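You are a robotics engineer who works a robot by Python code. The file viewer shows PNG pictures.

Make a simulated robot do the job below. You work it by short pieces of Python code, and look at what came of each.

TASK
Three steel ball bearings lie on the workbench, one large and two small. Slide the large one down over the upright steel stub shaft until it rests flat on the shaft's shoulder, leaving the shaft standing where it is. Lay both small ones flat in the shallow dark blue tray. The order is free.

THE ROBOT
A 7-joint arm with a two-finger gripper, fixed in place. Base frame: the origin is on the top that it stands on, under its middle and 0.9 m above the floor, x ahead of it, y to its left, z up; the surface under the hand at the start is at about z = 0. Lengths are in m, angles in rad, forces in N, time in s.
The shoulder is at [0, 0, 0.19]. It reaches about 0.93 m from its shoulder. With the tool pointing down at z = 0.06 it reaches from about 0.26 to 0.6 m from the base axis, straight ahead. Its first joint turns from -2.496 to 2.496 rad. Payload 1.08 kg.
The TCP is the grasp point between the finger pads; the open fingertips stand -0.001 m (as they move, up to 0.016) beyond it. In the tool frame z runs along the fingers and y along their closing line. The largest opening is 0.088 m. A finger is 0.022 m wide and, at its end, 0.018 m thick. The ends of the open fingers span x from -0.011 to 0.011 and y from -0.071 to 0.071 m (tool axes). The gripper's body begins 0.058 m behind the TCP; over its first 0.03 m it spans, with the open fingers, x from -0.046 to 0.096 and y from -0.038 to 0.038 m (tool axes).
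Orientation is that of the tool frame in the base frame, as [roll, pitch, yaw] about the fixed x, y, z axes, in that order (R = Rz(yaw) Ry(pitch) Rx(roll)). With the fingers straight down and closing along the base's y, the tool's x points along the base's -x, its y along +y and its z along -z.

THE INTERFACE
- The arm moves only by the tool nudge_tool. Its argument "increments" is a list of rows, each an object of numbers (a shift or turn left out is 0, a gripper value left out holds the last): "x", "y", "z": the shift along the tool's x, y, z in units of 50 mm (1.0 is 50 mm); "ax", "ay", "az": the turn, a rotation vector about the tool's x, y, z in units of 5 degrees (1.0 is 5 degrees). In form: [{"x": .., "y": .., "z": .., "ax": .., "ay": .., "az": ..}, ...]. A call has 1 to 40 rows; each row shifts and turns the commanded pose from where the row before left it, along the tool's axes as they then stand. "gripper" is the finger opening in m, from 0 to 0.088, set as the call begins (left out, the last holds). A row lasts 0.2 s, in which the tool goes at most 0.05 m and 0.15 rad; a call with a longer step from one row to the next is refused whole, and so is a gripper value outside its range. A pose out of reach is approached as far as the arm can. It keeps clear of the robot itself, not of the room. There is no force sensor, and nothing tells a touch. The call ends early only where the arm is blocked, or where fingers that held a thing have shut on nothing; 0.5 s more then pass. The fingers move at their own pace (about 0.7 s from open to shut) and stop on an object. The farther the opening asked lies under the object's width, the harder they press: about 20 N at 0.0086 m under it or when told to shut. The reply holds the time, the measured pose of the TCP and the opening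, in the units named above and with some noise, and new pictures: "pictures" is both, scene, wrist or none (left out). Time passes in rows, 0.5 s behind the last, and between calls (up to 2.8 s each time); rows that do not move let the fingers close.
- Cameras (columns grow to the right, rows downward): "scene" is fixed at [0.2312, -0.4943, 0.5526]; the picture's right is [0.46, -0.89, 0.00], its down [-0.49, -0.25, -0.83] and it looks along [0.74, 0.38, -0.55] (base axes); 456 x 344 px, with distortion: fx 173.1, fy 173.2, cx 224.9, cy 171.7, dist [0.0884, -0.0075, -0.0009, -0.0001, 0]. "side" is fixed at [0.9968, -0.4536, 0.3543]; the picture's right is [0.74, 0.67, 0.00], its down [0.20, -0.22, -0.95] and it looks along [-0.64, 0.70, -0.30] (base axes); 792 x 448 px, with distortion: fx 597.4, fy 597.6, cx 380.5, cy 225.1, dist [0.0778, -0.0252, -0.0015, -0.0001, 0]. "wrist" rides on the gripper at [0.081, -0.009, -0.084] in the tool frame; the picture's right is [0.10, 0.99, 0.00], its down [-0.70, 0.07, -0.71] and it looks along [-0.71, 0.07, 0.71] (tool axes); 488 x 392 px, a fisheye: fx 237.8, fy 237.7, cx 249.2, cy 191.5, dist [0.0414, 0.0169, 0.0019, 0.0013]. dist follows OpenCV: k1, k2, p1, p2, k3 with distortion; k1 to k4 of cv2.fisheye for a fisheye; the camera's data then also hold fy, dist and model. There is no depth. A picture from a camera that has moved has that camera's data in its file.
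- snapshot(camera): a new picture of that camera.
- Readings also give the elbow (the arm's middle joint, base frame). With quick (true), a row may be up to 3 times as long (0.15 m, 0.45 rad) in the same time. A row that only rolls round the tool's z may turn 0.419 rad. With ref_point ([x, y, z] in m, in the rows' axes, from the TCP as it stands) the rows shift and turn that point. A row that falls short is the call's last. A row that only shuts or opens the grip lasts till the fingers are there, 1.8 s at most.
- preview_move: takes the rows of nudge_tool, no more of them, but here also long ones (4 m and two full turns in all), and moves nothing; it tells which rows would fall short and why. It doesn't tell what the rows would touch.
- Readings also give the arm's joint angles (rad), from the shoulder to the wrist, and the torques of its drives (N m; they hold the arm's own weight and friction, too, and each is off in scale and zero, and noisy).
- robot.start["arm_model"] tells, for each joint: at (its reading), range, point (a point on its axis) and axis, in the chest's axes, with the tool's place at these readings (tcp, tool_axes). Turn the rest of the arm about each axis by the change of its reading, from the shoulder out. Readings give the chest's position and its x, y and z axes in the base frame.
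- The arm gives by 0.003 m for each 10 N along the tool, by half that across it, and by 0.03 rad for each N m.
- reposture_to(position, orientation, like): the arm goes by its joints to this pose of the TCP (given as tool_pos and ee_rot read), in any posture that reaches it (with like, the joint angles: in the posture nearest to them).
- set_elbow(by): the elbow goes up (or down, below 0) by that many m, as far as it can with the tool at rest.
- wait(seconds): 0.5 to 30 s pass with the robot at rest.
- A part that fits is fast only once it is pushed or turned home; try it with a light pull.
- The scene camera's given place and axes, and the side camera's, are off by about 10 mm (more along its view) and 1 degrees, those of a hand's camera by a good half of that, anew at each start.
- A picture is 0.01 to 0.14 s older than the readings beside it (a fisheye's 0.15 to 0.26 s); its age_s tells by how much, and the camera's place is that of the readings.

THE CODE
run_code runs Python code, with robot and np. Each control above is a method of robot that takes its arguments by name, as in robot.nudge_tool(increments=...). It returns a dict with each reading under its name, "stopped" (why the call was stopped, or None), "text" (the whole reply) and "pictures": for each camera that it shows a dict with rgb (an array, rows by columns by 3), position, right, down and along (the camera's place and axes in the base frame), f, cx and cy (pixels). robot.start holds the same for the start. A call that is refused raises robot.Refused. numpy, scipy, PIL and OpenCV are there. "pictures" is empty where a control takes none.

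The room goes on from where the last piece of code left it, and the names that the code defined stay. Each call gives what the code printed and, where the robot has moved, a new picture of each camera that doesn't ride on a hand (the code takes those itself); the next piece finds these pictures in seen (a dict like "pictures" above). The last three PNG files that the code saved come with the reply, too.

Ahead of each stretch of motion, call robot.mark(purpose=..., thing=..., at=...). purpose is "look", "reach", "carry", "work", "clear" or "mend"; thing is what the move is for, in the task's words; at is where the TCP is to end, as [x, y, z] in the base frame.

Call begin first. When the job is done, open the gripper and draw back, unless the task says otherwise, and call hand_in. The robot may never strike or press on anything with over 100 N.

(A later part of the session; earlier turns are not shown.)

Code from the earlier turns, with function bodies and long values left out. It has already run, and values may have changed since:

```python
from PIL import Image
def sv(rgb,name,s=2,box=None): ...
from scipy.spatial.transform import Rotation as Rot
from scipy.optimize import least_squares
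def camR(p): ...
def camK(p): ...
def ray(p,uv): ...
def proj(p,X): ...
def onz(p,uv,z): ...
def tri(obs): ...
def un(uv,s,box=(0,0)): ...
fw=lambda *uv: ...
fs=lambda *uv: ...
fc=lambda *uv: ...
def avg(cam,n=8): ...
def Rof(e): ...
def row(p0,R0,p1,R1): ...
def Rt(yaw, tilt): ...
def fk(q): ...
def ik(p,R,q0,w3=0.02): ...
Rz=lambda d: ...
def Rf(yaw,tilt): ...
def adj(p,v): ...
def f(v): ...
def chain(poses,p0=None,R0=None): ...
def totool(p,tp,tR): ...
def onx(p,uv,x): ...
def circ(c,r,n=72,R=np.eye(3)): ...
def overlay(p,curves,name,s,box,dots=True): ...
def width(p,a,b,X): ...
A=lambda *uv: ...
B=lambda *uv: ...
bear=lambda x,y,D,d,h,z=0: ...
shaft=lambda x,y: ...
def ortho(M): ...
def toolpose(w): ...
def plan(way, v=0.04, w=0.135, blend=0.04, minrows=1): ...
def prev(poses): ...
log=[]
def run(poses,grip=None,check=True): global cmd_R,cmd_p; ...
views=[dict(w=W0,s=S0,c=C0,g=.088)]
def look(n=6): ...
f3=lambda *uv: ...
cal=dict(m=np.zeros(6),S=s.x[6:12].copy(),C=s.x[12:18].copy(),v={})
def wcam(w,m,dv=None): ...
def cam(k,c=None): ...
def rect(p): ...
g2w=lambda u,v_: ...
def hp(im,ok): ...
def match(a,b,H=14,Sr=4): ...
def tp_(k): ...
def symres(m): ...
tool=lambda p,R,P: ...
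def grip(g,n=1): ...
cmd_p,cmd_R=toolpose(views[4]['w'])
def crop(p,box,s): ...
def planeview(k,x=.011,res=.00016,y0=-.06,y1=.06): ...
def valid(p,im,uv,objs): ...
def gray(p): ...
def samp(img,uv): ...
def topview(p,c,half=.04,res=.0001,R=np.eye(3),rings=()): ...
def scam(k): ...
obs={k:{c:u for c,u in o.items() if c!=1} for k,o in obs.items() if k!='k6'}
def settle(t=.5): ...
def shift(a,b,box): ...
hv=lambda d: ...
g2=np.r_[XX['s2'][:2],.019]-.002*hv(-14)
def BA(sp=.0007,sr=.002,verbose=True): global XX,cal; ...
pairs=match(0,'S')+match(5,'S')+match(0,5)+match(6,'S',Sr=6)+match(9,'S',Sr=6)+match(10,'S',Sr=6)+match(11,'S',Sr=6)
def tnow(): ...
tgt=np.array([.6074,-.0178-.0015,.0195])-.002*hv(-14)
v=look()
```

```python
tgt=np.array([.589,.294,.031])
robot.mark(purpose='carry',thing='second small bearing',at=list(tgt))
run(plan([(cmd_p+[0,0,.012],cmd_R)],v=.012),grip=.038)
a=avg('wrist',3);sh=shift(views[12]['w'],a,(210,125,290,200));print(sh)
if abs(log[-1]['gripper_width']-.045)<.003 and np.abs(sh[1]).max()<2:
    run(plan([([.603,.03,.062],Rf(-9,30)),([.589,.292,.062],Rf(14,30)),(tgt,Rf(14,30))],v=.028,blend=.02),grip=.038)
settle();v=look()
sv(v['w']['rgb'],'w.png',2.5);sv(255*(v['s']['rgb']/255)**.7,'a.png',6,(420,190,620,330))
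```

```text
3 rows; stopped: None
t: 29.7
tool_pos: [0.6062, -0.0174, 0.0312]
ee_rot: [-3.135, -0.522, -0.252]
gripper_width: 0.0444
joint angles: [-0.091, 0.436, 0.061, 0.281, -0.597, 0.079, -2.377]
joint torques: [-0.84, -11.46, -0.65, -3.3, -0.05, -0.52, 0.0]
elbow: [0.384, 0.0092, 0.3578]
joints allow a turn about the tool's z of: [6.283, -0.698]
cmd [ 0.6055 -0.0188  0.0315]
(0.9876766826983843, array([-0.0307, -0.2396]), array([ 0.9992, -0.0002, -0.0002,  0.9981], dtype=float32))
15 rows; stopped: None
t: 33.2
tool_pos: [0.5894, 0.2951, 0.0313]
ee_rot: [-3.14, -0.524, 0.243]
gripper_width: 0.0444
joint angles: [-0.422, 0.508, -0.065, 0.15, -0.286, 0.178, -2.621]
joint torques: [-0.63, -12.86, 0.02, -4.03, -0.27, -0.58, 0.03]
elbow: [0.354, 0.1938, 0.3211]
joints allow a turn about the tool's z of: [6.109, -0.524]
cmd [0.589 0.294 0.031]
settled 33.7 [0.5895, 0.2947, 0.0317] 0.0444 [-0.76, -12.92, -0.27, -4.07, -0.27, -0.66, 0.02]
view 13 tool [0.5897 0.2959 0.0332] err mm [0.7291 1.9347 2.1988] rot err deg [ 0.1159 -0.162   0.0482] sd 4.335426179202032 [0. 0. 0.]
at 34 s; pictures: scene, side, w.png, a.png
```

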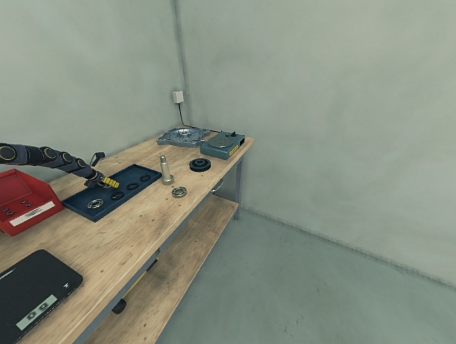

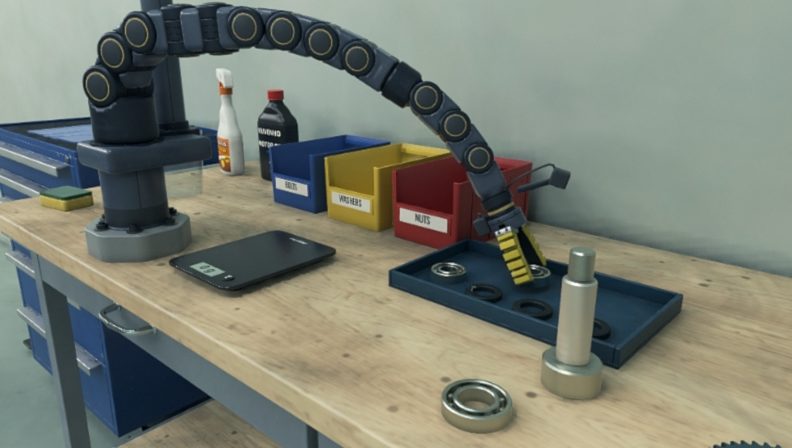

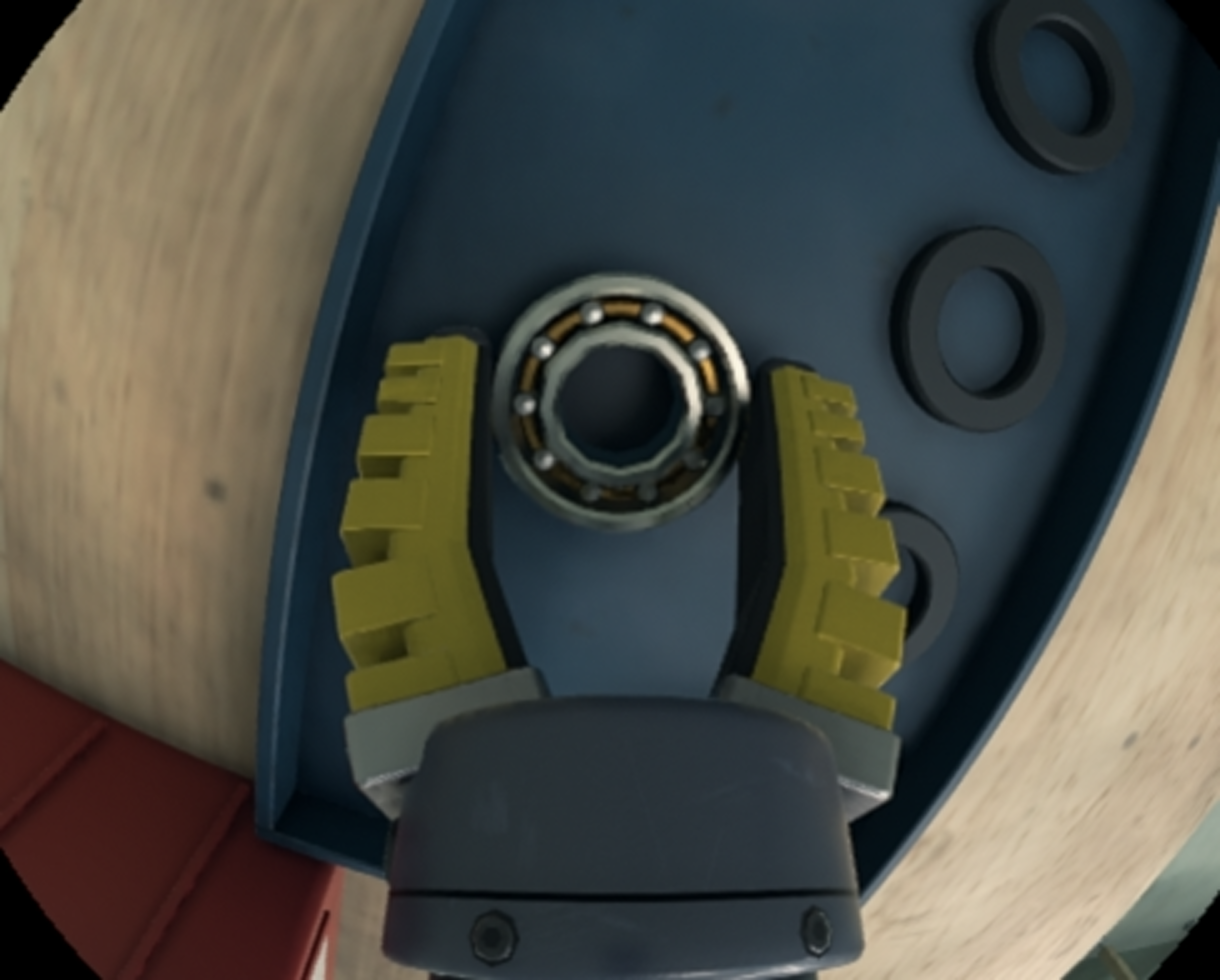

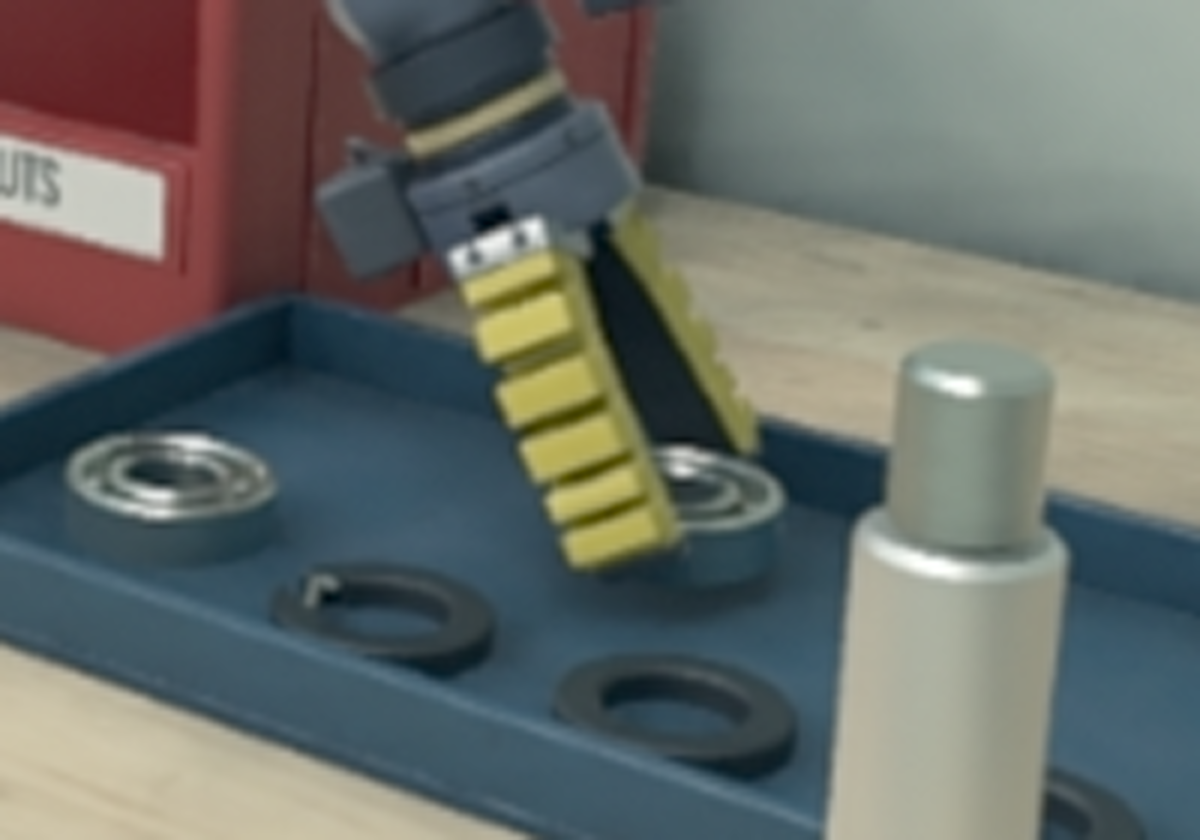

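```python
tgt=np.array([.589,.294,.0235])
robot.mark(purpose='carry',thing='second small bearing',at=list(tgt))
run(plan([(tgt,cmd_R)],v=.012),grip=.038);tnow()
robot.mark(purpose='clear',thing='second small bearing',at=list(tgt))
grip(.052);tnow()
SH=np.array([.7494,.1004,0])
for tilt in (52,56,60):
  for dy in (-6,-8,-10,-12):
    h=7.6+dy;out=[]
    for ext in (0,.01,.03):
        q=SH+(ext-.010)*hv(h)
        P=[([.585,.29,.075],Rf(14,30)),([.66,.0,.06],Rf(dy,tilt)),([.695,-.005,.018],Rf(dy,tilt)),([.69,.02,.175],Rf(2+dy,tilt)),(q+[0,0,.175],Rf(h,tilt)),(q+[0,0,.11],Rf(h,tilt)),(q+[0,0,.046],Rf(h,tilt))]
        out.append(prev(P).replace('would fall short: ','').replace(' (1 is at the shoulder)','').split('rad;')[0])
    print(tilt,dy,out)
```

```text
2 rows; stopped: None
t: 34.3
tool_pos: [0.5894, 0.295, 0.0244]
ee_rot: [-3.14, -0.524, 0.243]
gripper_width: 0.0444
joint angles: [-0.421, 0.511, -0.065, 0.15, -0.293, 0.175, -2.616]
joint torques: [-1.13, -12.74, -0.52, -3.5, -0.23, -0.55, 0.03]
elbow: [0.3548, 0.1904, 0.3176]
joints allow a turn about the tool's z of: [6.109, -0.524]
cmd [0.589  0.294  0.0235]
now [0.588  0.2941 0.0256] err mm [-0.95  0.12  2.13] deg [ 0.04 -0.13 -0.03]
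1 rows; stopped: None
t: 34.9
tool_pos: [0.5894, 0.2951, 0.0245]
ee_rot: [-3.139, -0.524, 0.243]
gripper_width: 0.0536
joint angles: [-0.421, 0.511, -0.065, 0.15, -0.293, 0.175, -2.615]
joint torques: [-0.88, -10.72, -0.27, -2.44, -0.24, -0.29, 0.02]
elbow: [0.3548, 0.1904, 0.3176]
joints allow a turn about the tool's z of: [6.109, -0.524]
cmd [0.589  0.294  0.0235]
now [0.5881 0.2942 0.0257] err mm [-0.92  0.24  2.22] deg [ 0.05 -0.15 -0.03]
52 -6 ['every row is in reach', 'row 7 (row 7: joint 2 at its end; short by 0.012 m and 0.0 ', "row 5, 6, 7 (row 5: the arm can't take that pose from this posture; short by 0.004 m and 0.0 "]
52 -8 ['every row is in reach', 'row 7 (row 7: joint 2 at its end; short by 0.022 m and 0.0 ', "row 5, 6, 7 (row 5: the arm can't take that pose from this posture; short by 0.005 m and 0.0 "]
52 -10 ['every row is in reach', 'row 7 (row 7: joint 2 at its end; short by 0.023 m and 0.0 ', "row 5, 6, 7 (row 5: the arm can't take that pose from this posture; short by 0.007 m and 0.0 "]
52 -12 ['every row is in reach', 'row 7 (row 7: joint 2 at its end; short by 0.034 m and 0.0 ', "row 5, 6, 7 (row 5: the arm can't take that pose from this posture; short by 0.009 m and 0.0 "]
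56 -6 ['every row is in reach', 'every row is in reach', "row 6, 7 (row 6: the arm can't take that pose from this posture; short by 0.022 m and 0.0 "]
56 -8 ['every row is in reach', 'every row is in reach', "row 6, 7 (row 6: the arm can't take that pose from this posture; short by 0.033 m and 0.0 "]
56 -10 ['every row is in reach', 'every row is in reach', "row 6, 7 (row 6: the arm can't take that pose from this posture; short by 0.033 m and 0.0 "]
56 -12 ['every row is in reach', 'row 7 (row 7: joint 2 at its end; short by 0.011 m and 0.0 ', "row 6, 7 (row 6: the arm can't take that pose from this posture; short by 0.043 m and 0.0 "]
60 -6 ['every row is in reach', 'every row is in reach', 'row 7 (row 7: joint 2 at its end; short by 0.063 m and 0.0 ']
60 -8 ['every row is in reach', 'every row is in reach', "row 7 (row 7: the arm can't take that pose from this posture; short by 0.066 m and 0.0 "]
60 -10 ['every row is in reach', 'every row is in reach', "row 6, 7 (row 6: the arm can't take that pose from this posture; short by 0.008 m and 0.0 "]
60 -12 ['every row is in reach', 'every row is in reach', 'row 6, 7 (row 6: joint 2 at its end; short by 0.012 m and 0.0 ']
at 35 s; pictures: scene, side
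```

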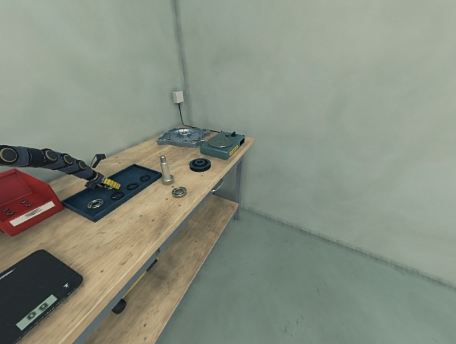

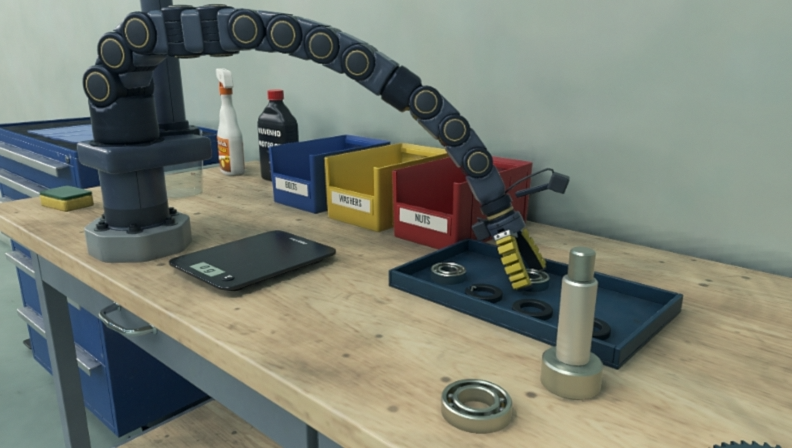

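```python
TILT=58;HL=-9
gL=np.r_[XX['L'][:2],.0165]-.006*hv(HL)
tgt=gL-.018*hv(HL)+[0,0,.026]
robot.mark(purpose='clear',thing='second small bearing',at=[.585,.285,.075])
poses=plan([([.584,.29,.08],Rf(14,30)),([.655,.012,.078],Rf(-8,55)),(tgt,Rf(HL,TILT))],v=.035,blend=.03)
rows=chain(poses,cmd_p,cmd_R);rows[4]['gripper']=.072
t=robot.preview_move(increments=rows)['text'];print(t)
if 'every' in t:
    robot.mark(purpose='reach',thing='large bearing',at=list(tgt))
    r=robot.nudge_tool(increments=rows);log.append(r);cmd_p,cmd_R=np.array(poses[-1][0]),poses[-1][1];print(r['text'])
    settle();v=look()
    sv(v['w']['rgb'],'w.png',2.5);sv(v['s']['rgb'],'a.png',4,(330,200,630,440))
```

```text
Traceback (most recent call last):
  File "code31", line 8, in <module>
    t=robot.preview_move(increments=rows)['text'];print(t)
      ~~~~~~~~~~~~~~~~~~^^^^^^^^^^^^^^^^^
Refused: a row must be an object with the names that the interface gives
at 35 s; pictures: none, as the robot has not moved
```

```python
robot.mark(purpose='clear',thing='second small bearing',at=[.586,.292,.066])
run(plan([([.586,.292,.066],Rf(14,30))],v=.03),grip=.052)
robot.mark(purpose='reach',thing='large bearing',at=list(tgt))
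run(plan([([.595,.25,.082],Rf(11,33)),([.655,.012,.075],Rf(-8,55)),(tgt,Rf(HL,TILT))],v=.035,blend=.03),grip=.072)
settle();v=look()
sv(v['w']['rgb'],'w.png',2.5);sv(v['s']['rgb'],'a.png',4,(330,200,630,440))
```

```text
4 rows; stopped: None
t: 36.1
tool_pos: [0.5859, 0.2928, 0.0646]
ee_rot: [-3.139, -0.524, 0.243]
gripper_width: 0.0536
joint angles: [-0.401, 0.468, -0.08, 0.18, -0.258, 0.178, -2.628]
joint torques: [-0.66, -10.21, -0.06, -2.35, -0.12, -0.26, -0.03]
elbow: [0.3504, 0.1897, 0.3526]
joints allow a turn about the tool's z of: [6.109, -0.524]
cmd [0.586 0.292 0.066]
12 rows; stopped: None
t: 38.8
tool_pos: [0.6804, -0.0003, 0.0428]
ee_rot: [-3.139, -1.013, -0.158]
gripper_width: 0.0728
joint angles: [0.644, 0.569, -0.478, 0.145, -1.766, 0.154, -1.197]
joint torques: [-0.71, -7.22, -1.29, -2.19, -0.55, 0.2, -0.01]
elbow: [0.3688, -0.0191, 0.2668]
joints allow a turn about the tool's z of: [4.538, -2.793]
cmd [ 0.6806 -0.0017  0.0425]
settled 39.3 [0.6804, -0.0002, 0.0431] 0.0728 [-0.92, -7.71, -1.23, -2.35, -0.42, 0.16, 0.01]
view 14 tool [ 0.6816 -0.0012  0.0436] err mm [1.0283 0.5227 1.1348] rot err deg [-0.0851 -0.3518  0.014 ] sd 6.460328602983729 [0. 0. 0.]
at 39 s; pictures: scene, side, w.png, a.png
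```

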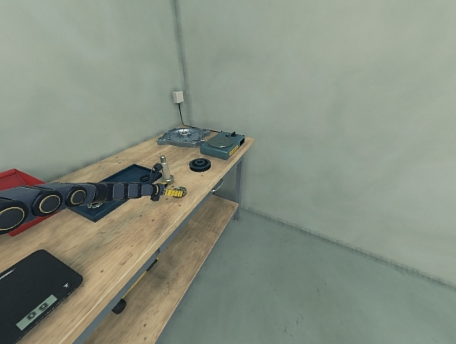

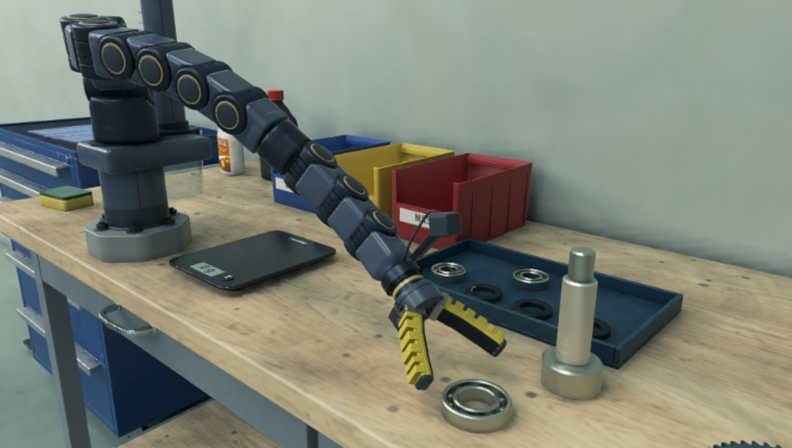

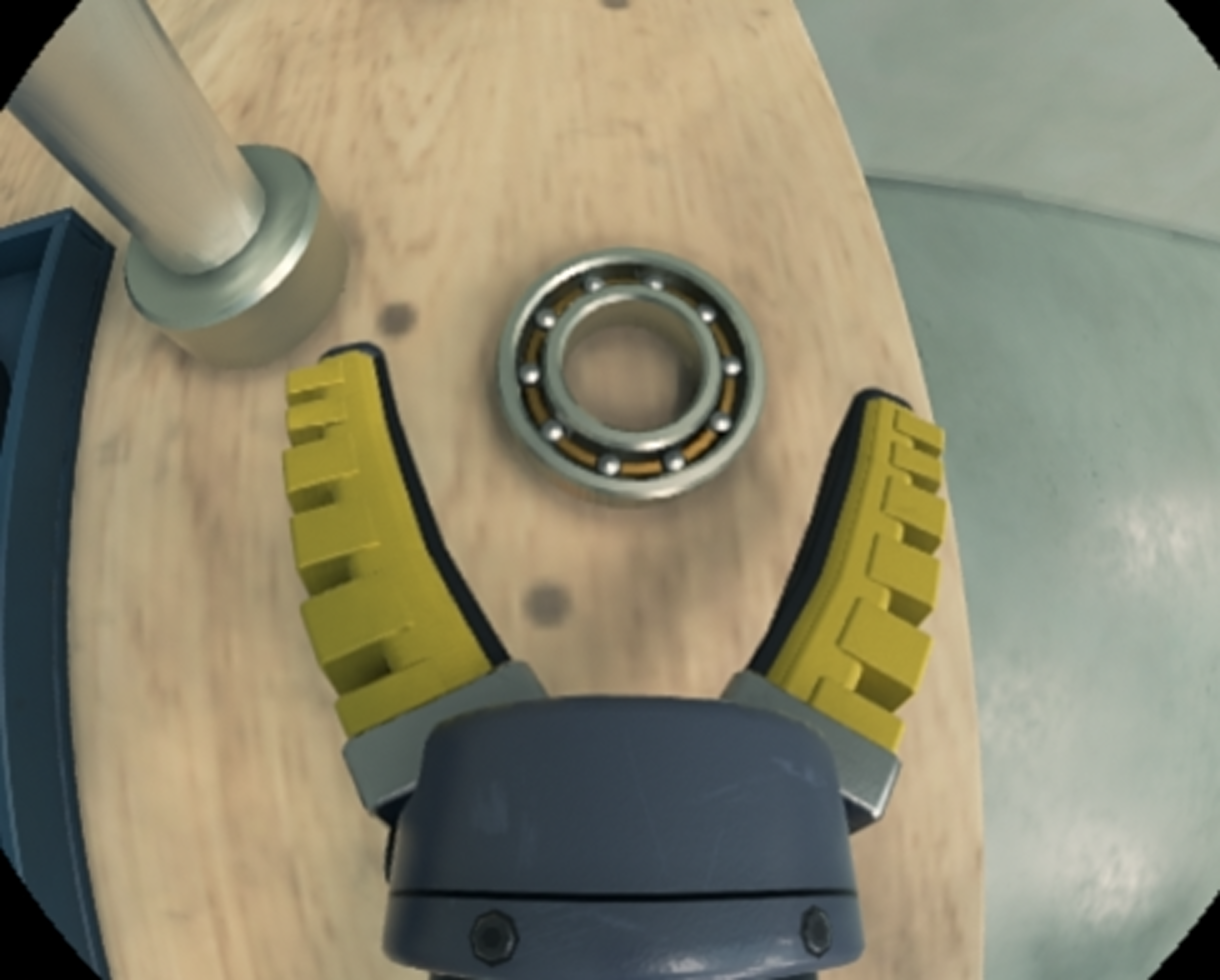

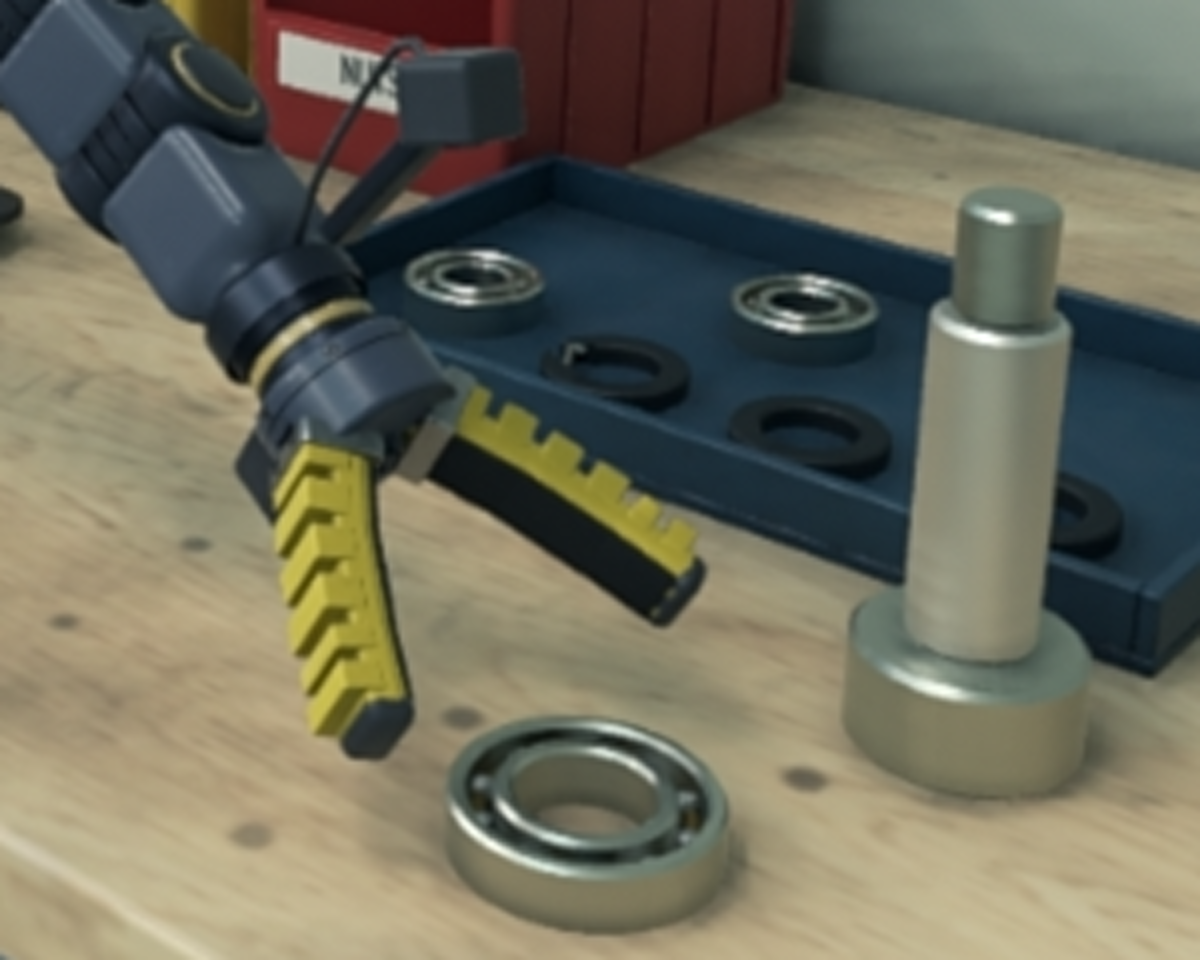

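```python
obs['L'][14]=fw(632,371);obs['trayB'][14]=fw(71,208);obs['trayD'][13]=fw(256,835)
obs['k5'][14]=fw(397,319);obs['k3'][14]=fw(547,606);obs['k3'][11]=fw(467,198);obs['k4'][11]=fw(764,178);obs['k2'][11]=fw(671,581)
pairs=match(0,'S')+match(5,'S')+match(0,5)+match(9,'S')+match(10,'S')+match(11,'S')+match(12,'S')+match(14,'S',Sr=6)+match(14,11,Sr=6)+match(14,0,Sr=6)
BA()
SH=np.r_[XX['top'][:2],0]
shaft=lambda x,y:[circ([x,y,z],r) for z,r in [(0,.03),(.03,.03),(.03,.0165),(.06,.0165),(.09,.0165),(.118,.0165),(.118,.012),(.148,.012)]]
overlay(cam(14),shaft(*SH[:2])+bear(*XX['L'][:2],.068,.035,.015),'w.png',4,(0,0,330,220))
overlay(scam(14),shaft(*SH[:2])+bear(*XX['L'][:2],.068,.035,.015),'a.png',6,(430,235,630,440))
for dy in (-6,-9,-12):
    h=7.6+dy;q=SH-.006*hv(h)
    P=plan([(gL,Rf(HL,TILT))])+[(gL+[0,0,z],Rf(HL,TILT)) for z in (.03,.06,.1,.13,.16)]+[(gL*(1-u)+q*u+[0,0,.16+.016*u],Rf(HL*(1-u)+h*u,TILT)) for u in (.25,.5,.75,1)]+[(q+[0,0,z],Rf(h,TILT)) for z in np.linspace(.165,.042,10)]
    print(dy,len(P),prev(P))
```

```text
0 S 145 [-0.035   0.0129] [0.1007 0.0903]
5 S 80 [0.0239 0.0028] [0.1697 0.0637]
0 5 85 [0.0108 0.0192] [0.0925 0.0937]
9 S 69 [-0.0229 -0.0069] [0.1656 0.0906]
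10 S 8 [0.1116 0.0207] [0.2977 0.1087]
11 S 33 [-0.0055  0.0185] [0.0747 0.0502]
12 S 42 [-1.9802  1.546 ] [0.2662 0.199 ]
14 S 11 [-1.2984  1.2028] [0.327  0.1585]
14 11 6 [-1.1675  1.0001] [0.2612 0.0921]
14 0 22 [-1.5434  1.4121] [0.4059 0.2947]
cost 68.84456508603483 2191
m [-0.01    0.0011 -0.0009 -0.0036 -0.0044 -0.009 ] sd [0.0004 0.0002 0.0004 0.001  0.001  0.0017]
S [-0.0105  0.0115 -0.004   0.0006  0.0042  0.0113] sd [0.0013 0.0012 0.0007 0.0004 0.0003 0.0017]
0 [-0.0004 -0.0002  0.001   0.0014  0.0005  0.0017]
10 [ 0.0001  0.0003 -0.0006  0.0006 -0.0009 -0.0003]
11 [ 0.0001 -0.0008 -0.0002 -0.0007 -0.0004 -0.0008]
12 [-0.0011  0.0006  0.0003  0.0014  0.0003 -0.0007]
13 [ 0.0004 -0.0003 -0.0007 -0.0004 -0.0009  0.0001]
14 [-0.      0.0009 -0.0004 -0.0002  0.0006 -0.    ]
5 [ 0.0003 -0.0001 -0.0006  0.0004 -0.0011 -0.001 ]
9 [ 0.0007 -0.0006  0.0006  0.0006  0.0009  0.0001]
{'s2': array([ 0.6075, -0.0184,  0.0138]), 'L': array([ 0.7043, -0.0077,  0.0146]), 'top': array([0.7504, 0.1002, 0.1486]), 'trayA': array([0.4362, 0.1615, 0.0248]), 'trayB': array([0.7733, 0.1598, 0.0262]), 'trayC': array([0.7747, 0.3615, 0.0237]), 'trayD': array([0.4345, 0.3605, 0.0242])}
-6 22 every row is in reach
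-9 22 every row is in reach
-12 22 every row is in reach
at 39 s; pictures: scene, side, w.png, a.png
```

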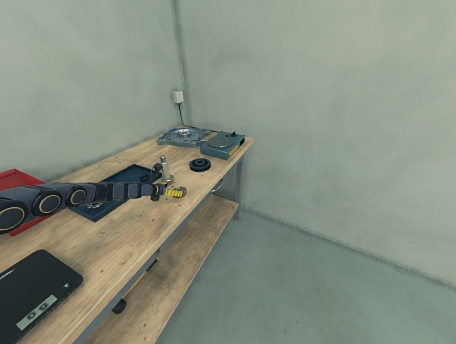

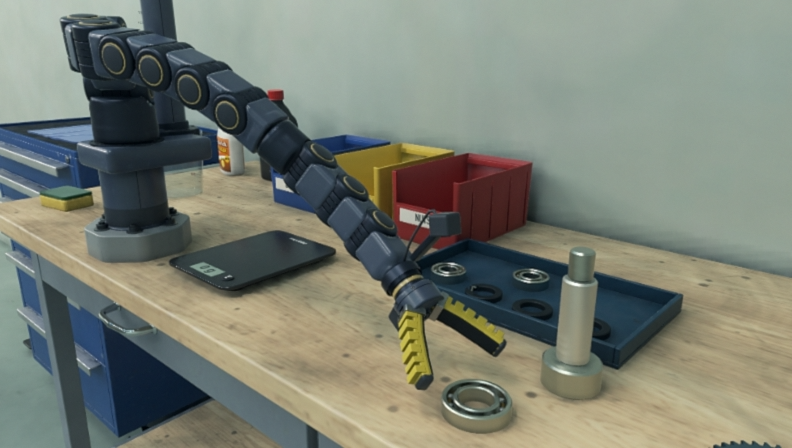

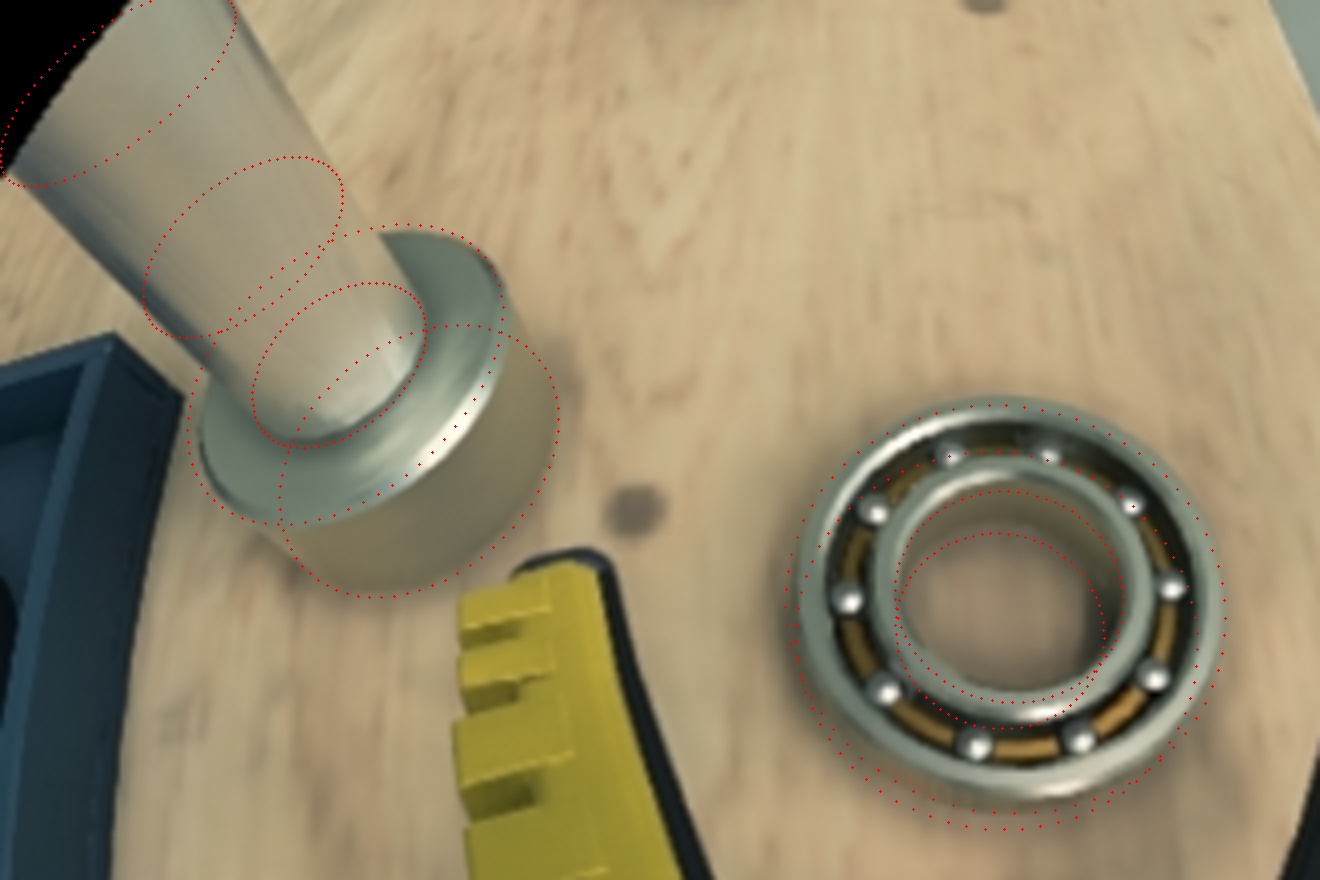

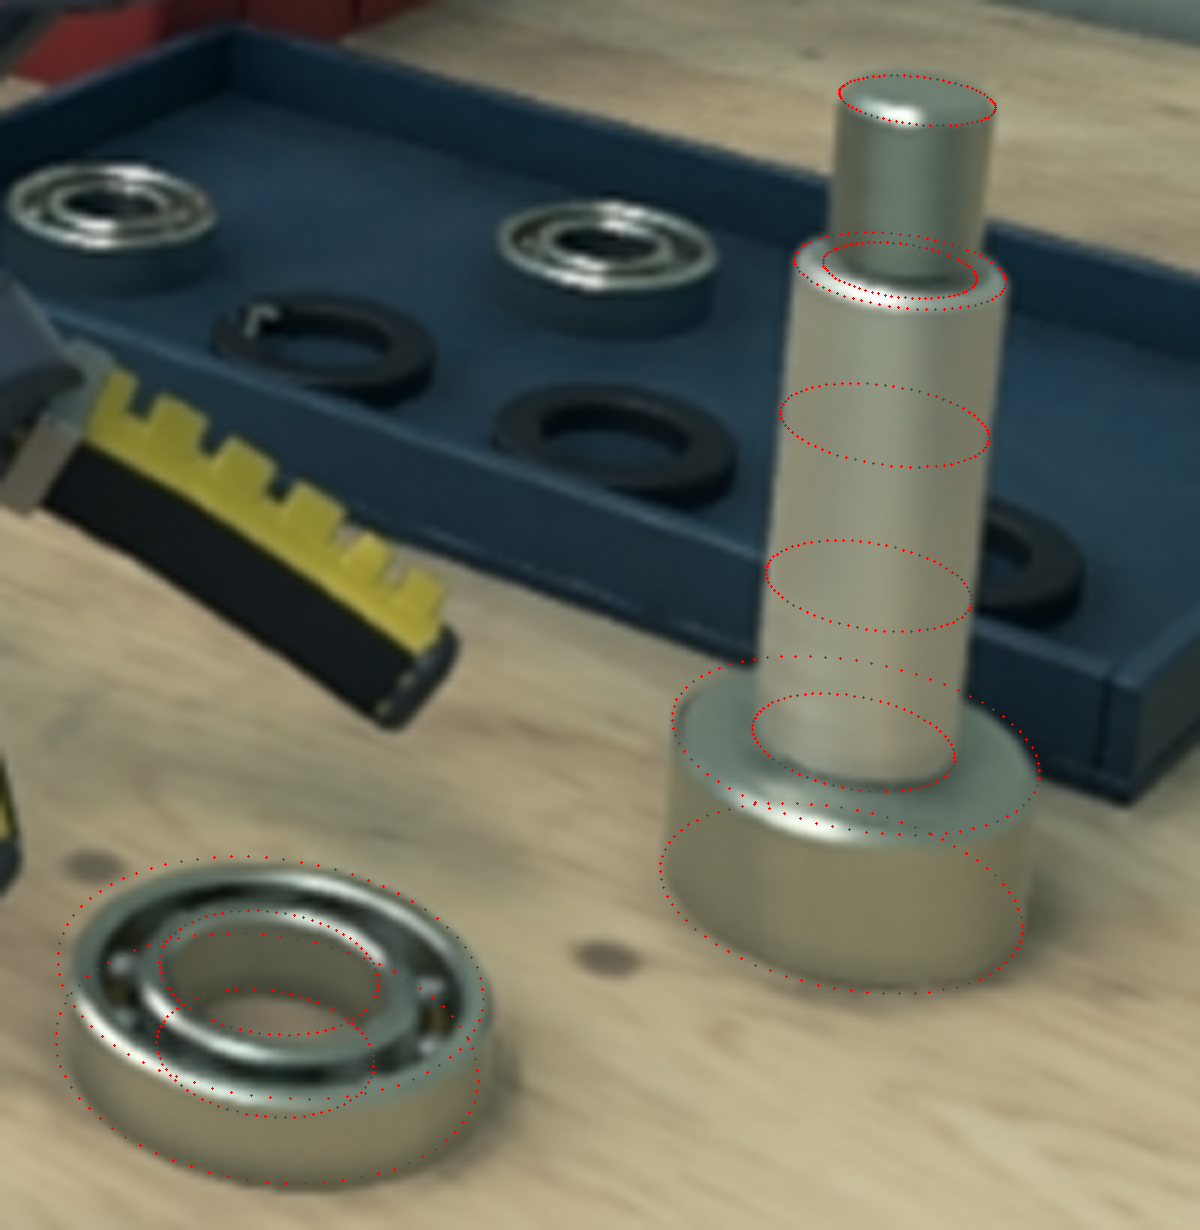

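```python
from scipy.ndimage import gaussian_filter1d
def edge_pts(p,P0,D,half,sign,thr=6,color=False):
    # along P0+t*D find the strongest edge; gives picture points
    t=np.linspace(-half,half,61);P=P0[:,None]+t[None,:,None]*D[:,None];uv=proj(p,P.reshape(-1,3)).reshape(len(P0),61,2)
    h,w=p['rgb'].shape[:2];L=np.linalg.norm(uv[:,-1]-uv[:,0],axis=1)/60
    if color: g=np.linalg.norm(gaussian_filter1d(samp(p['rgb'].astype(np.float32),uv),2.5,axis=1,order=1),axis=2)
    else: g=sign*gaussian_filter1d(samp(np.log(gray(p)+20)*100,uv),2.5,axis=1,order=1)
    g=g/L[:,None];i=g.argmax(1);n=np.arange(len(i));u=uv[n,i]
    ok=(i>4)&(i<56)&(g[n,i]>thr)&(u[:,0]>2)&(u[:,0]<w-3)&(u[:,1]>2)&(u[:,1]<h-3)
    return u[ok]
def ring_fit(ps,c,R=np.eye(3),radii=(.0225,.029),free='xy r',half=.0025,it=3):
    c=np.array(c,float);radii=np.array(radii)
    for _ in range(it):
        D=circ([0,0,0],1,120,R);E=[[edge_pts(p,c+D*r,D,half,sg) for r,sg in zip(radii,(-1,1))] for p in ps]
        rays=[[ray(p,e) for e in es] for p,es in zip(ps,E)]
        mask=np.array(['x' in free,'y' in free,'z' in free,'t' in free,'t' in free,'r' in free,'r' in free])
        def st(v):
            w=np.zeros(7);w[mask]=v;return c+w[:3],Rot.from_rotvec([w[3],w[4],0]).as_matrix()@R,radii+w[5:]
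        def f(v):
            c_,R_,r_=st(v);n=R_[:,2];out=[]
            for p,ds in zip(ps,rays):
                for d,r in zip(ds,r_):
                    X=p['position']+d*(((c_-p['position'])@n)/(d@n))[:,None];out.append((np.linalg.norm(X-c_,axis=1)-r)*1e3*(1 if p['model']=='fisheye' else .5))
            return np.concatenate(out)
        s=least_squares(f,np.zeros(mask.sum()),loss='soft_l1',f_scale=.15,x_scale=.001);c,R,radii=st(s.x);half=max(half*.75,.0016)
    return c,R,radii,np.median(np.abs(s.fun)),len(s.fun)
def shaft_fit(ps,xy,secs,half=.002):
    xy=np.array(xy[:2],float);rad=np.array([s_[2] for s_ in secs])
    for _ in range(2):
        O=[]
        for p in ps:
            d=xy-p['position'][:2];L=np.linalg.norm(d);d/=L
            for j,(z0,z1,_) in enumerate(secs):
                for sg in (1,-1):
                    r=rad[j];n=sg*np.array([-d[1],d[0]])*np.sqrt(1-(r/L)**2)-d*r/L;zs=np.linspace(z0,z1,30)
                    e=edge_pts(p,np.c_[np.tile(xy+n*r,(30,1)),zs],np.tile(np.r_[n,0],(30,1)),half,0,thr=8,color=True)
                    if len(e)>2:O.append((p,j,sg,ray(p,e)))
        def f(v):
            out=[]
            for p,j,sg,d in O:
                h=d[:,:2]/np.linalg.norm(d[:,:2],axis=1)[:,None];q=v[:2]-p['position'][:2];out.append((np.abs(h[:,0]*q[1]-h[:,1]*q[0])-v[2+j])*1e3)
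            return np.concatenate(out+[(v-np.r_[xy,rad])*10])
        s=least_squares(f,np.r_[xy,rad],loss='soft_l1',f_scale=.15,x_scale=.001);xy,rad=s.x[:2],s.x[2:]
    return xy,rad,np.median(np.abs(s.fun)),len(s.fun)
for k in ('L','trayB'): obs[k].pop(14)
BA(verbose=False)
print(ring_fit([cam(14)],[.706,-.008,.0145]))
print(ring_fit([scam(14)],[.706,-.008,.0145]))
cL,_,RAD,e,n=ring_fit([cam(14),scam(14),cam(11)],[.706,-.008,.0145],free='xyz r');print(cL,RAD,e,n)
print(shaft_fit([cam(14),scam(14)],SH,[(.05,.085,.0165)]))
print(shaft_fit([cam(14),scam(14),cam(0)],SH,[(.05,.085,.0165)]))
print(shaft_fit([scam(14)],SH,[(.05,.11,.0165),(.124,.142,.012)]))
print(cal['v'][14])
```

```text
(array([ 0.7062, -0.0084,  0.0145]), array([[1., 0., 0.],
       [0., 1., 0.],
       [0., 0., 1.]]), array([0.0224, 0.0289]), np.float64(0.23076418572424637), 235)
(array([ 0.7065, -0.0086,  0.0145]), array([[1., 0., 0.],
       [0., 1., 0.],
       [0., 0., 1.]]), array([0.0227, 0.0286]), np.float64(0.20117439602368276), 228)
[ 0.7063 -0.0085  0.0143] [0.0224 0.0289] 0.22594363328043604 546
(array([0.7507, 0.0997]), array([0.0165]), np.float64(0.13490722879914638), 121)
(array([0.7507, 0.0997]), array([0.0164]), np.float64(0.15643214168252484), 179)
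(array([ 0.927 , -0.3061]), array([0.0042, 0.003 ]), np.float64(0.0), 4)
[-0.      0.0008 -0.0004  0.0002  0.0005 -0.0002]
at 39 s; pictures: none, as the robot has not moved
```

```python
SH=np.array([.7507,.0997,0]);XX['L'][:2]=cL[:2]
tgt=np.array([.6998,-.0088,.0158])
robot.mark(purpose='reach',thing='large bearing',at=list(tgt))
run(plan([(tgt,Rf(HL,TILT))],v=.015),grip=.072)
settle();v=look()
def locate(k,refs=('S',0,14),Sr=5):
    for it in range(2):
        pr=sum([match(k,r_,Sr=Sr if it==0 else 3,H=12) for r_ in refs],[])
        if not pr: print('no matches');return
        X=np.vstack([onz(cam(b),ub,0) for a,ua,b,ub in pr]);U=np.vstack([ua for a,ua,b,ub in pr])
        def f(dv):
            r=((proj(wcam(views[k]['w'],cal['m'],dv),X)-U)/.4).ravel();return np.r_[np.sign(r)*np.sqrt(2*(np.sqrt(1+r*r)-1)),dv/np.r_[[.0007]*3,[.0012]*3]]
        cal['v'][k]=least_squares(f,np.zeros(6),x_scale=.001).x
    print('dv',cal['v'][k])
k=len(views)-1;locate(k);p,R=tp_(k)
c=ring_fit([cam(k)],cL,radii=RAD,free='xyz');print(c[0],c[3:], 'tcp',p,'rel',Rz(-HL)@(c[0]-p))
sv(v['w']['rgb'],'w.png',2.5);sv(v['s']['rgb'],'a.png',6,(380,280,580,445))
```

```text
5 rows; stopped: None
t: 40.8
tool_pos: [0.6991, -0.0082, 0.0142]
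ee_rot: [-3.139, -1.017, -0.157]
gripper_width: 0.0728
joint angles: [0.492, 0.604, -0.354, 0.119, -1.861, 0.134, -1.203]
joint torques: [-0.83, -9.16, -1.59, -2.58, -0.35, 0.13, 0.0]
elbow: [0.3765, -0.0184, 0.2348]
joints allow a turn about the tool's z of: [4.538, -2.793]
cmd [ 0.6998 -0.0088  0.0158]
settled 41.3 [0.6996, -0.0077, 0.0141] 0.0728 [-0.69, -8.38, -1.78, -2.48, -0.4, 0.1, 0.03]
view 15 tool [ 0.6993 -0.008   0.0157] err mm [-0.5447  0.8413 -0.1096] rot err deg [-0.009  -0.2935  0.1241] sd 3.798298673534358 [0. 0. 0.]
15 S 24 [ 0.4551 -0.511 ] [0.3318 0.2574]
15 0 33 [ 0.3175 -0.5216] [0.4515 0.283 ]
15 14 56 [ 0.0863 -0.5565] [0.1255 0.143 ]
15 S 27 [-0.0098  0.0681] [0.1961 0.0716]
15 0 36 [-0.0261 -0.0003] [0.3572 0.1723]
15 14 58 [-0.0086  0.0085] [0.0673 0.0542]
dv [ 0.0004 -0.0003 -0.0004 -0.0004 -0.0006 -0.0024]
[ 0.7067 -0.0086  0.0141] (np.float64(0.2392329366341251), 236) tcp [ 0.6996 -0.0083  0.0153] rel [ 0.007   0.0008 -0.0012]
at 41 s; pictures: scene, side, w.png, a.png
```

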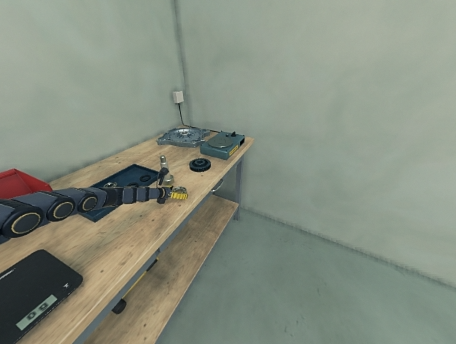

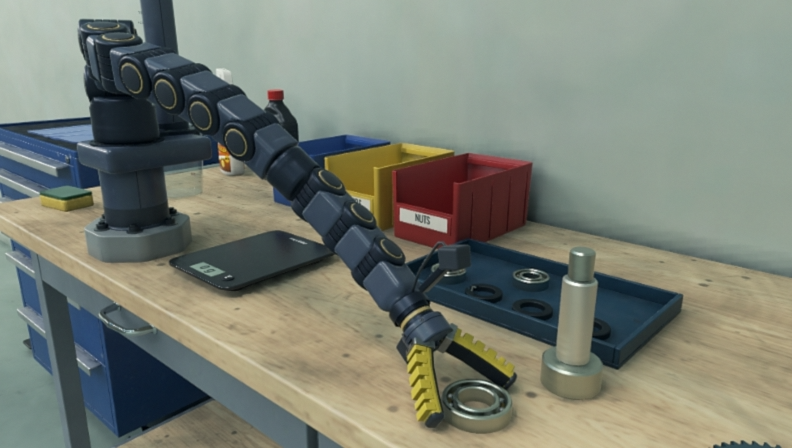

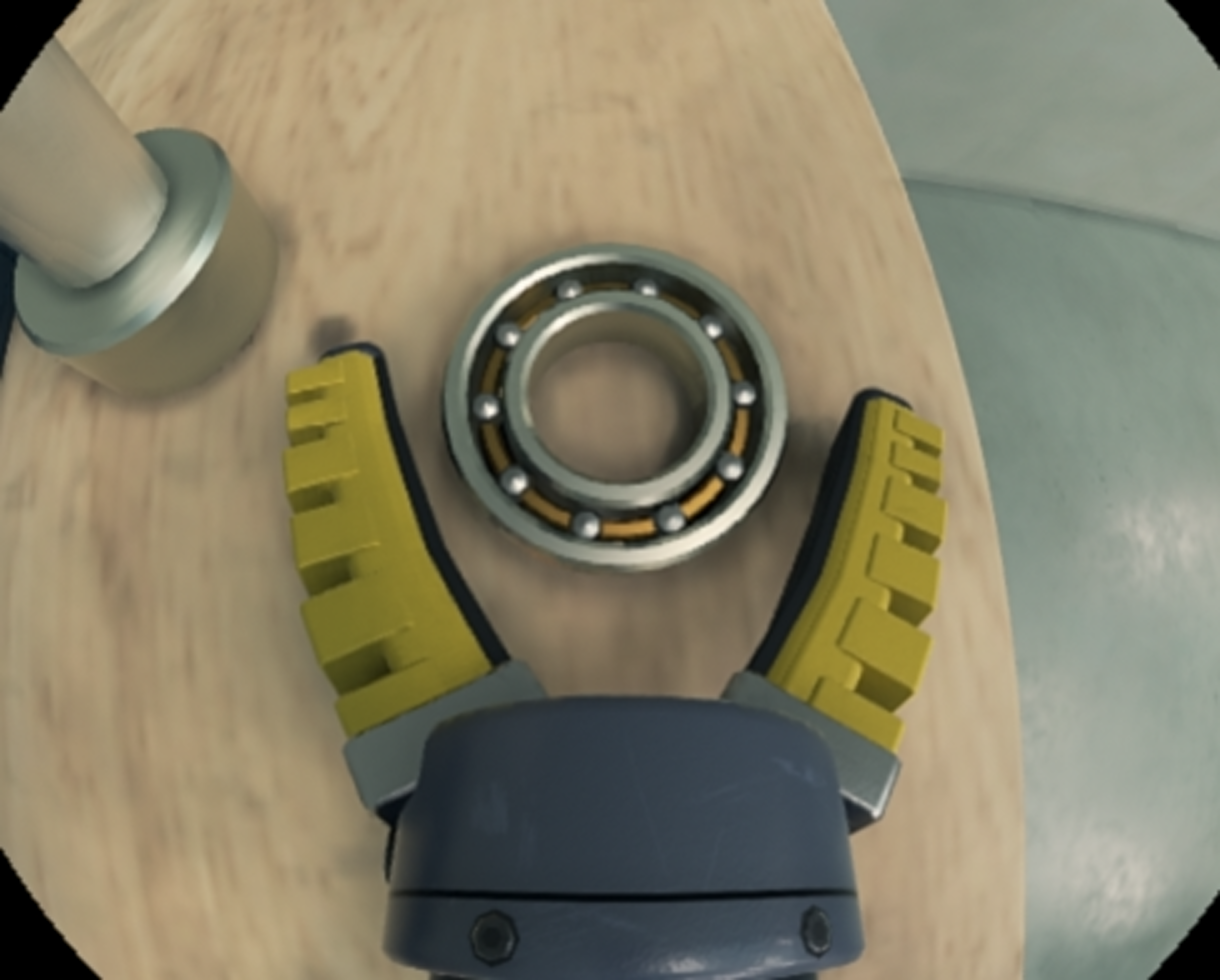

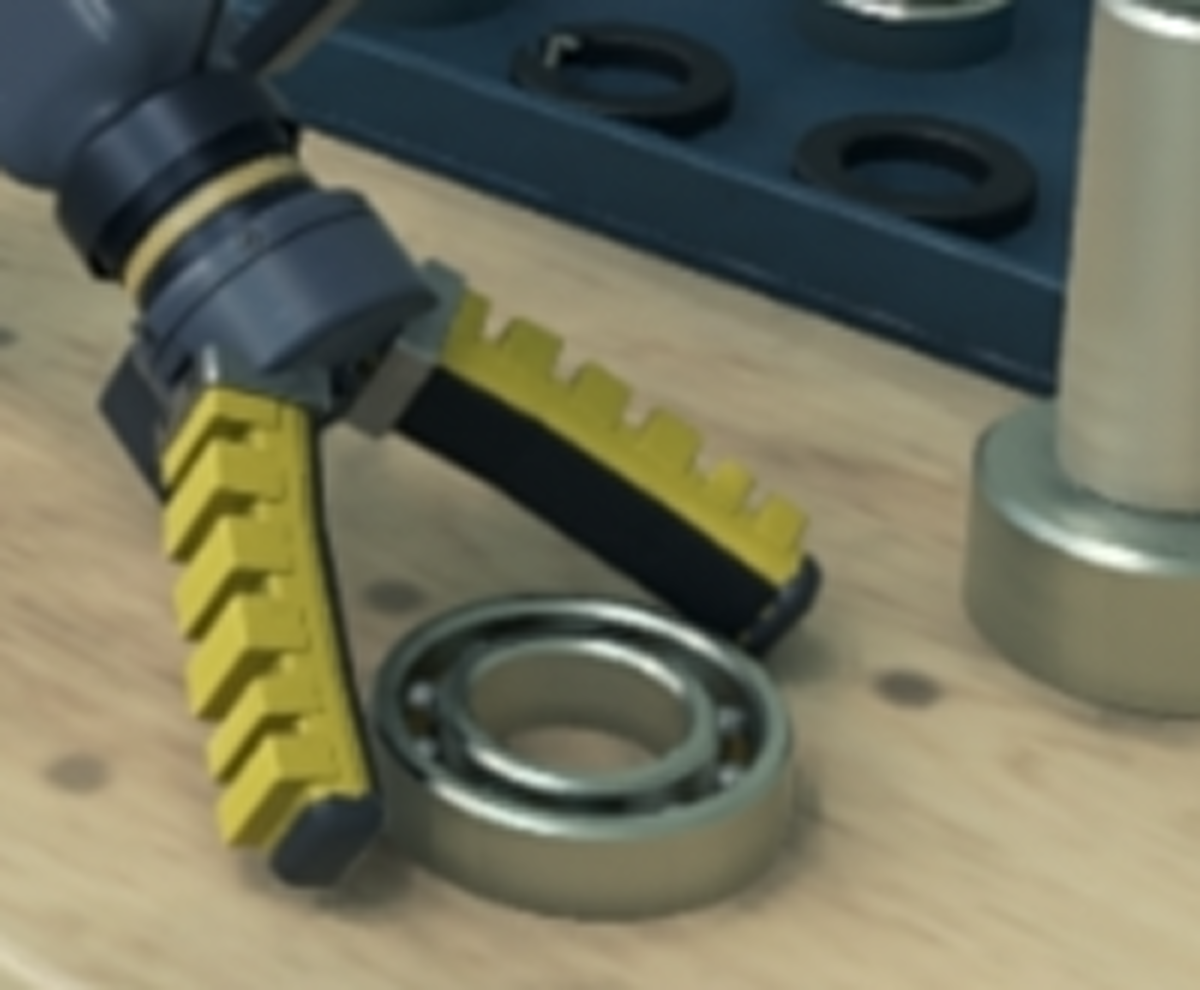

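```python
robot.mark(purpose='reach',thing='large bearing',at=list(cmd_p))
G=.049
grip(G)
settle();v=look()
k=len(views)-1;locate(k);p,R=tp_(k)
c=ring_fit([cam(k)],cL,radii=RAD,free='xyz');print(c[0],c[3:], 'tcp',p,'rel',Rz(-HL)@(c[0]-p))
for j in (15,k):
    c=ring_fit([cam(j),scam(j)],cL,radii=RAD,free='xyzt');print(j,c[0],np.degrees(Rot.from_matrix(c[1]).as_rotvec()),c[3:])
sv(v['w']['rgb'],'w.png',2.5);sv(v['s']['rgb'],'a.png',6,(380,280,580,445));Image.fromarray(planeview(k)).save('b.png')
```

```text
1 rows; stopped: None
t: 41.8
tool_pos: [0.6995, -0.0076, 0.0142]
ee_rot: [-3.139, -1.017, -0.157]
gripper_width: 0.0579
joint angles: [0.485, 0.604, -0.349, 0.117, -1.857, 0.133, -1.204]
joint torques: [-0.77, -8.24, -1.11, -2.0, -0.46, 0.21, 0.02]
elbow: [0.3765, -0.0184, 0.2348]
joints allow a turn about the tool's z of: [4.538, -2.793]
cmd [ 0.6998 -0.0088  0.0158]
settled 42.3 [0.6995, -0.0076, 0.0142] 0.0579 [-0.93, -8.52, -1.0, -1.97, -0.38, 0.17, 0.02]
view 16 tool [ 0.6992 -0.0079  0.0158] err mm [-0.6039  0.9376  0.0005] rot err deg [-0.0138 -0.3129  0.1363] sd 5.913601773281323 [0. 0. 0.]
16 S 27 [ 0.9344 -0.08  ] [0.3909 0.2818]
16 0 34 [ 0.7928 -0.0328] [0.5103 0.3532]
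16 14 56 [ 0.4488 -0.0234] [0.1678 0.2053]
16 S 29 [-0.0156  0.071 ] [0.176  0.0758]
16 0 41 [-0.0239  0.0081] [0.3498 0.1657]
16 14 58 [-0.0021  0.0065] [0.0854 0.0503]
dv [ 0.0009  0.0002 -0.0006 -0.0004 -0.0009 -0.002 ]
[ 0.7076 -0.0091  0.0139] (np.float64(0.24020046992197402), 234) tcp [ 0.7001 -0.0077  0.0152] rel [ 0.0076 -0.0003 -0.0013]
15 [ 0.7065 -0.0085  0.0142] [-0.323  -0.4234 -0.0003] (np.float64(0.23773989908170215), 467)
16 [ 0.7074 -0.009   0.0143] [-0.1419 -0.4368 -0.002 ] (np.float64(0.2698702360507763), 462)
at 42 s; pictures: scene, side, w.png, a.png, b.png
```

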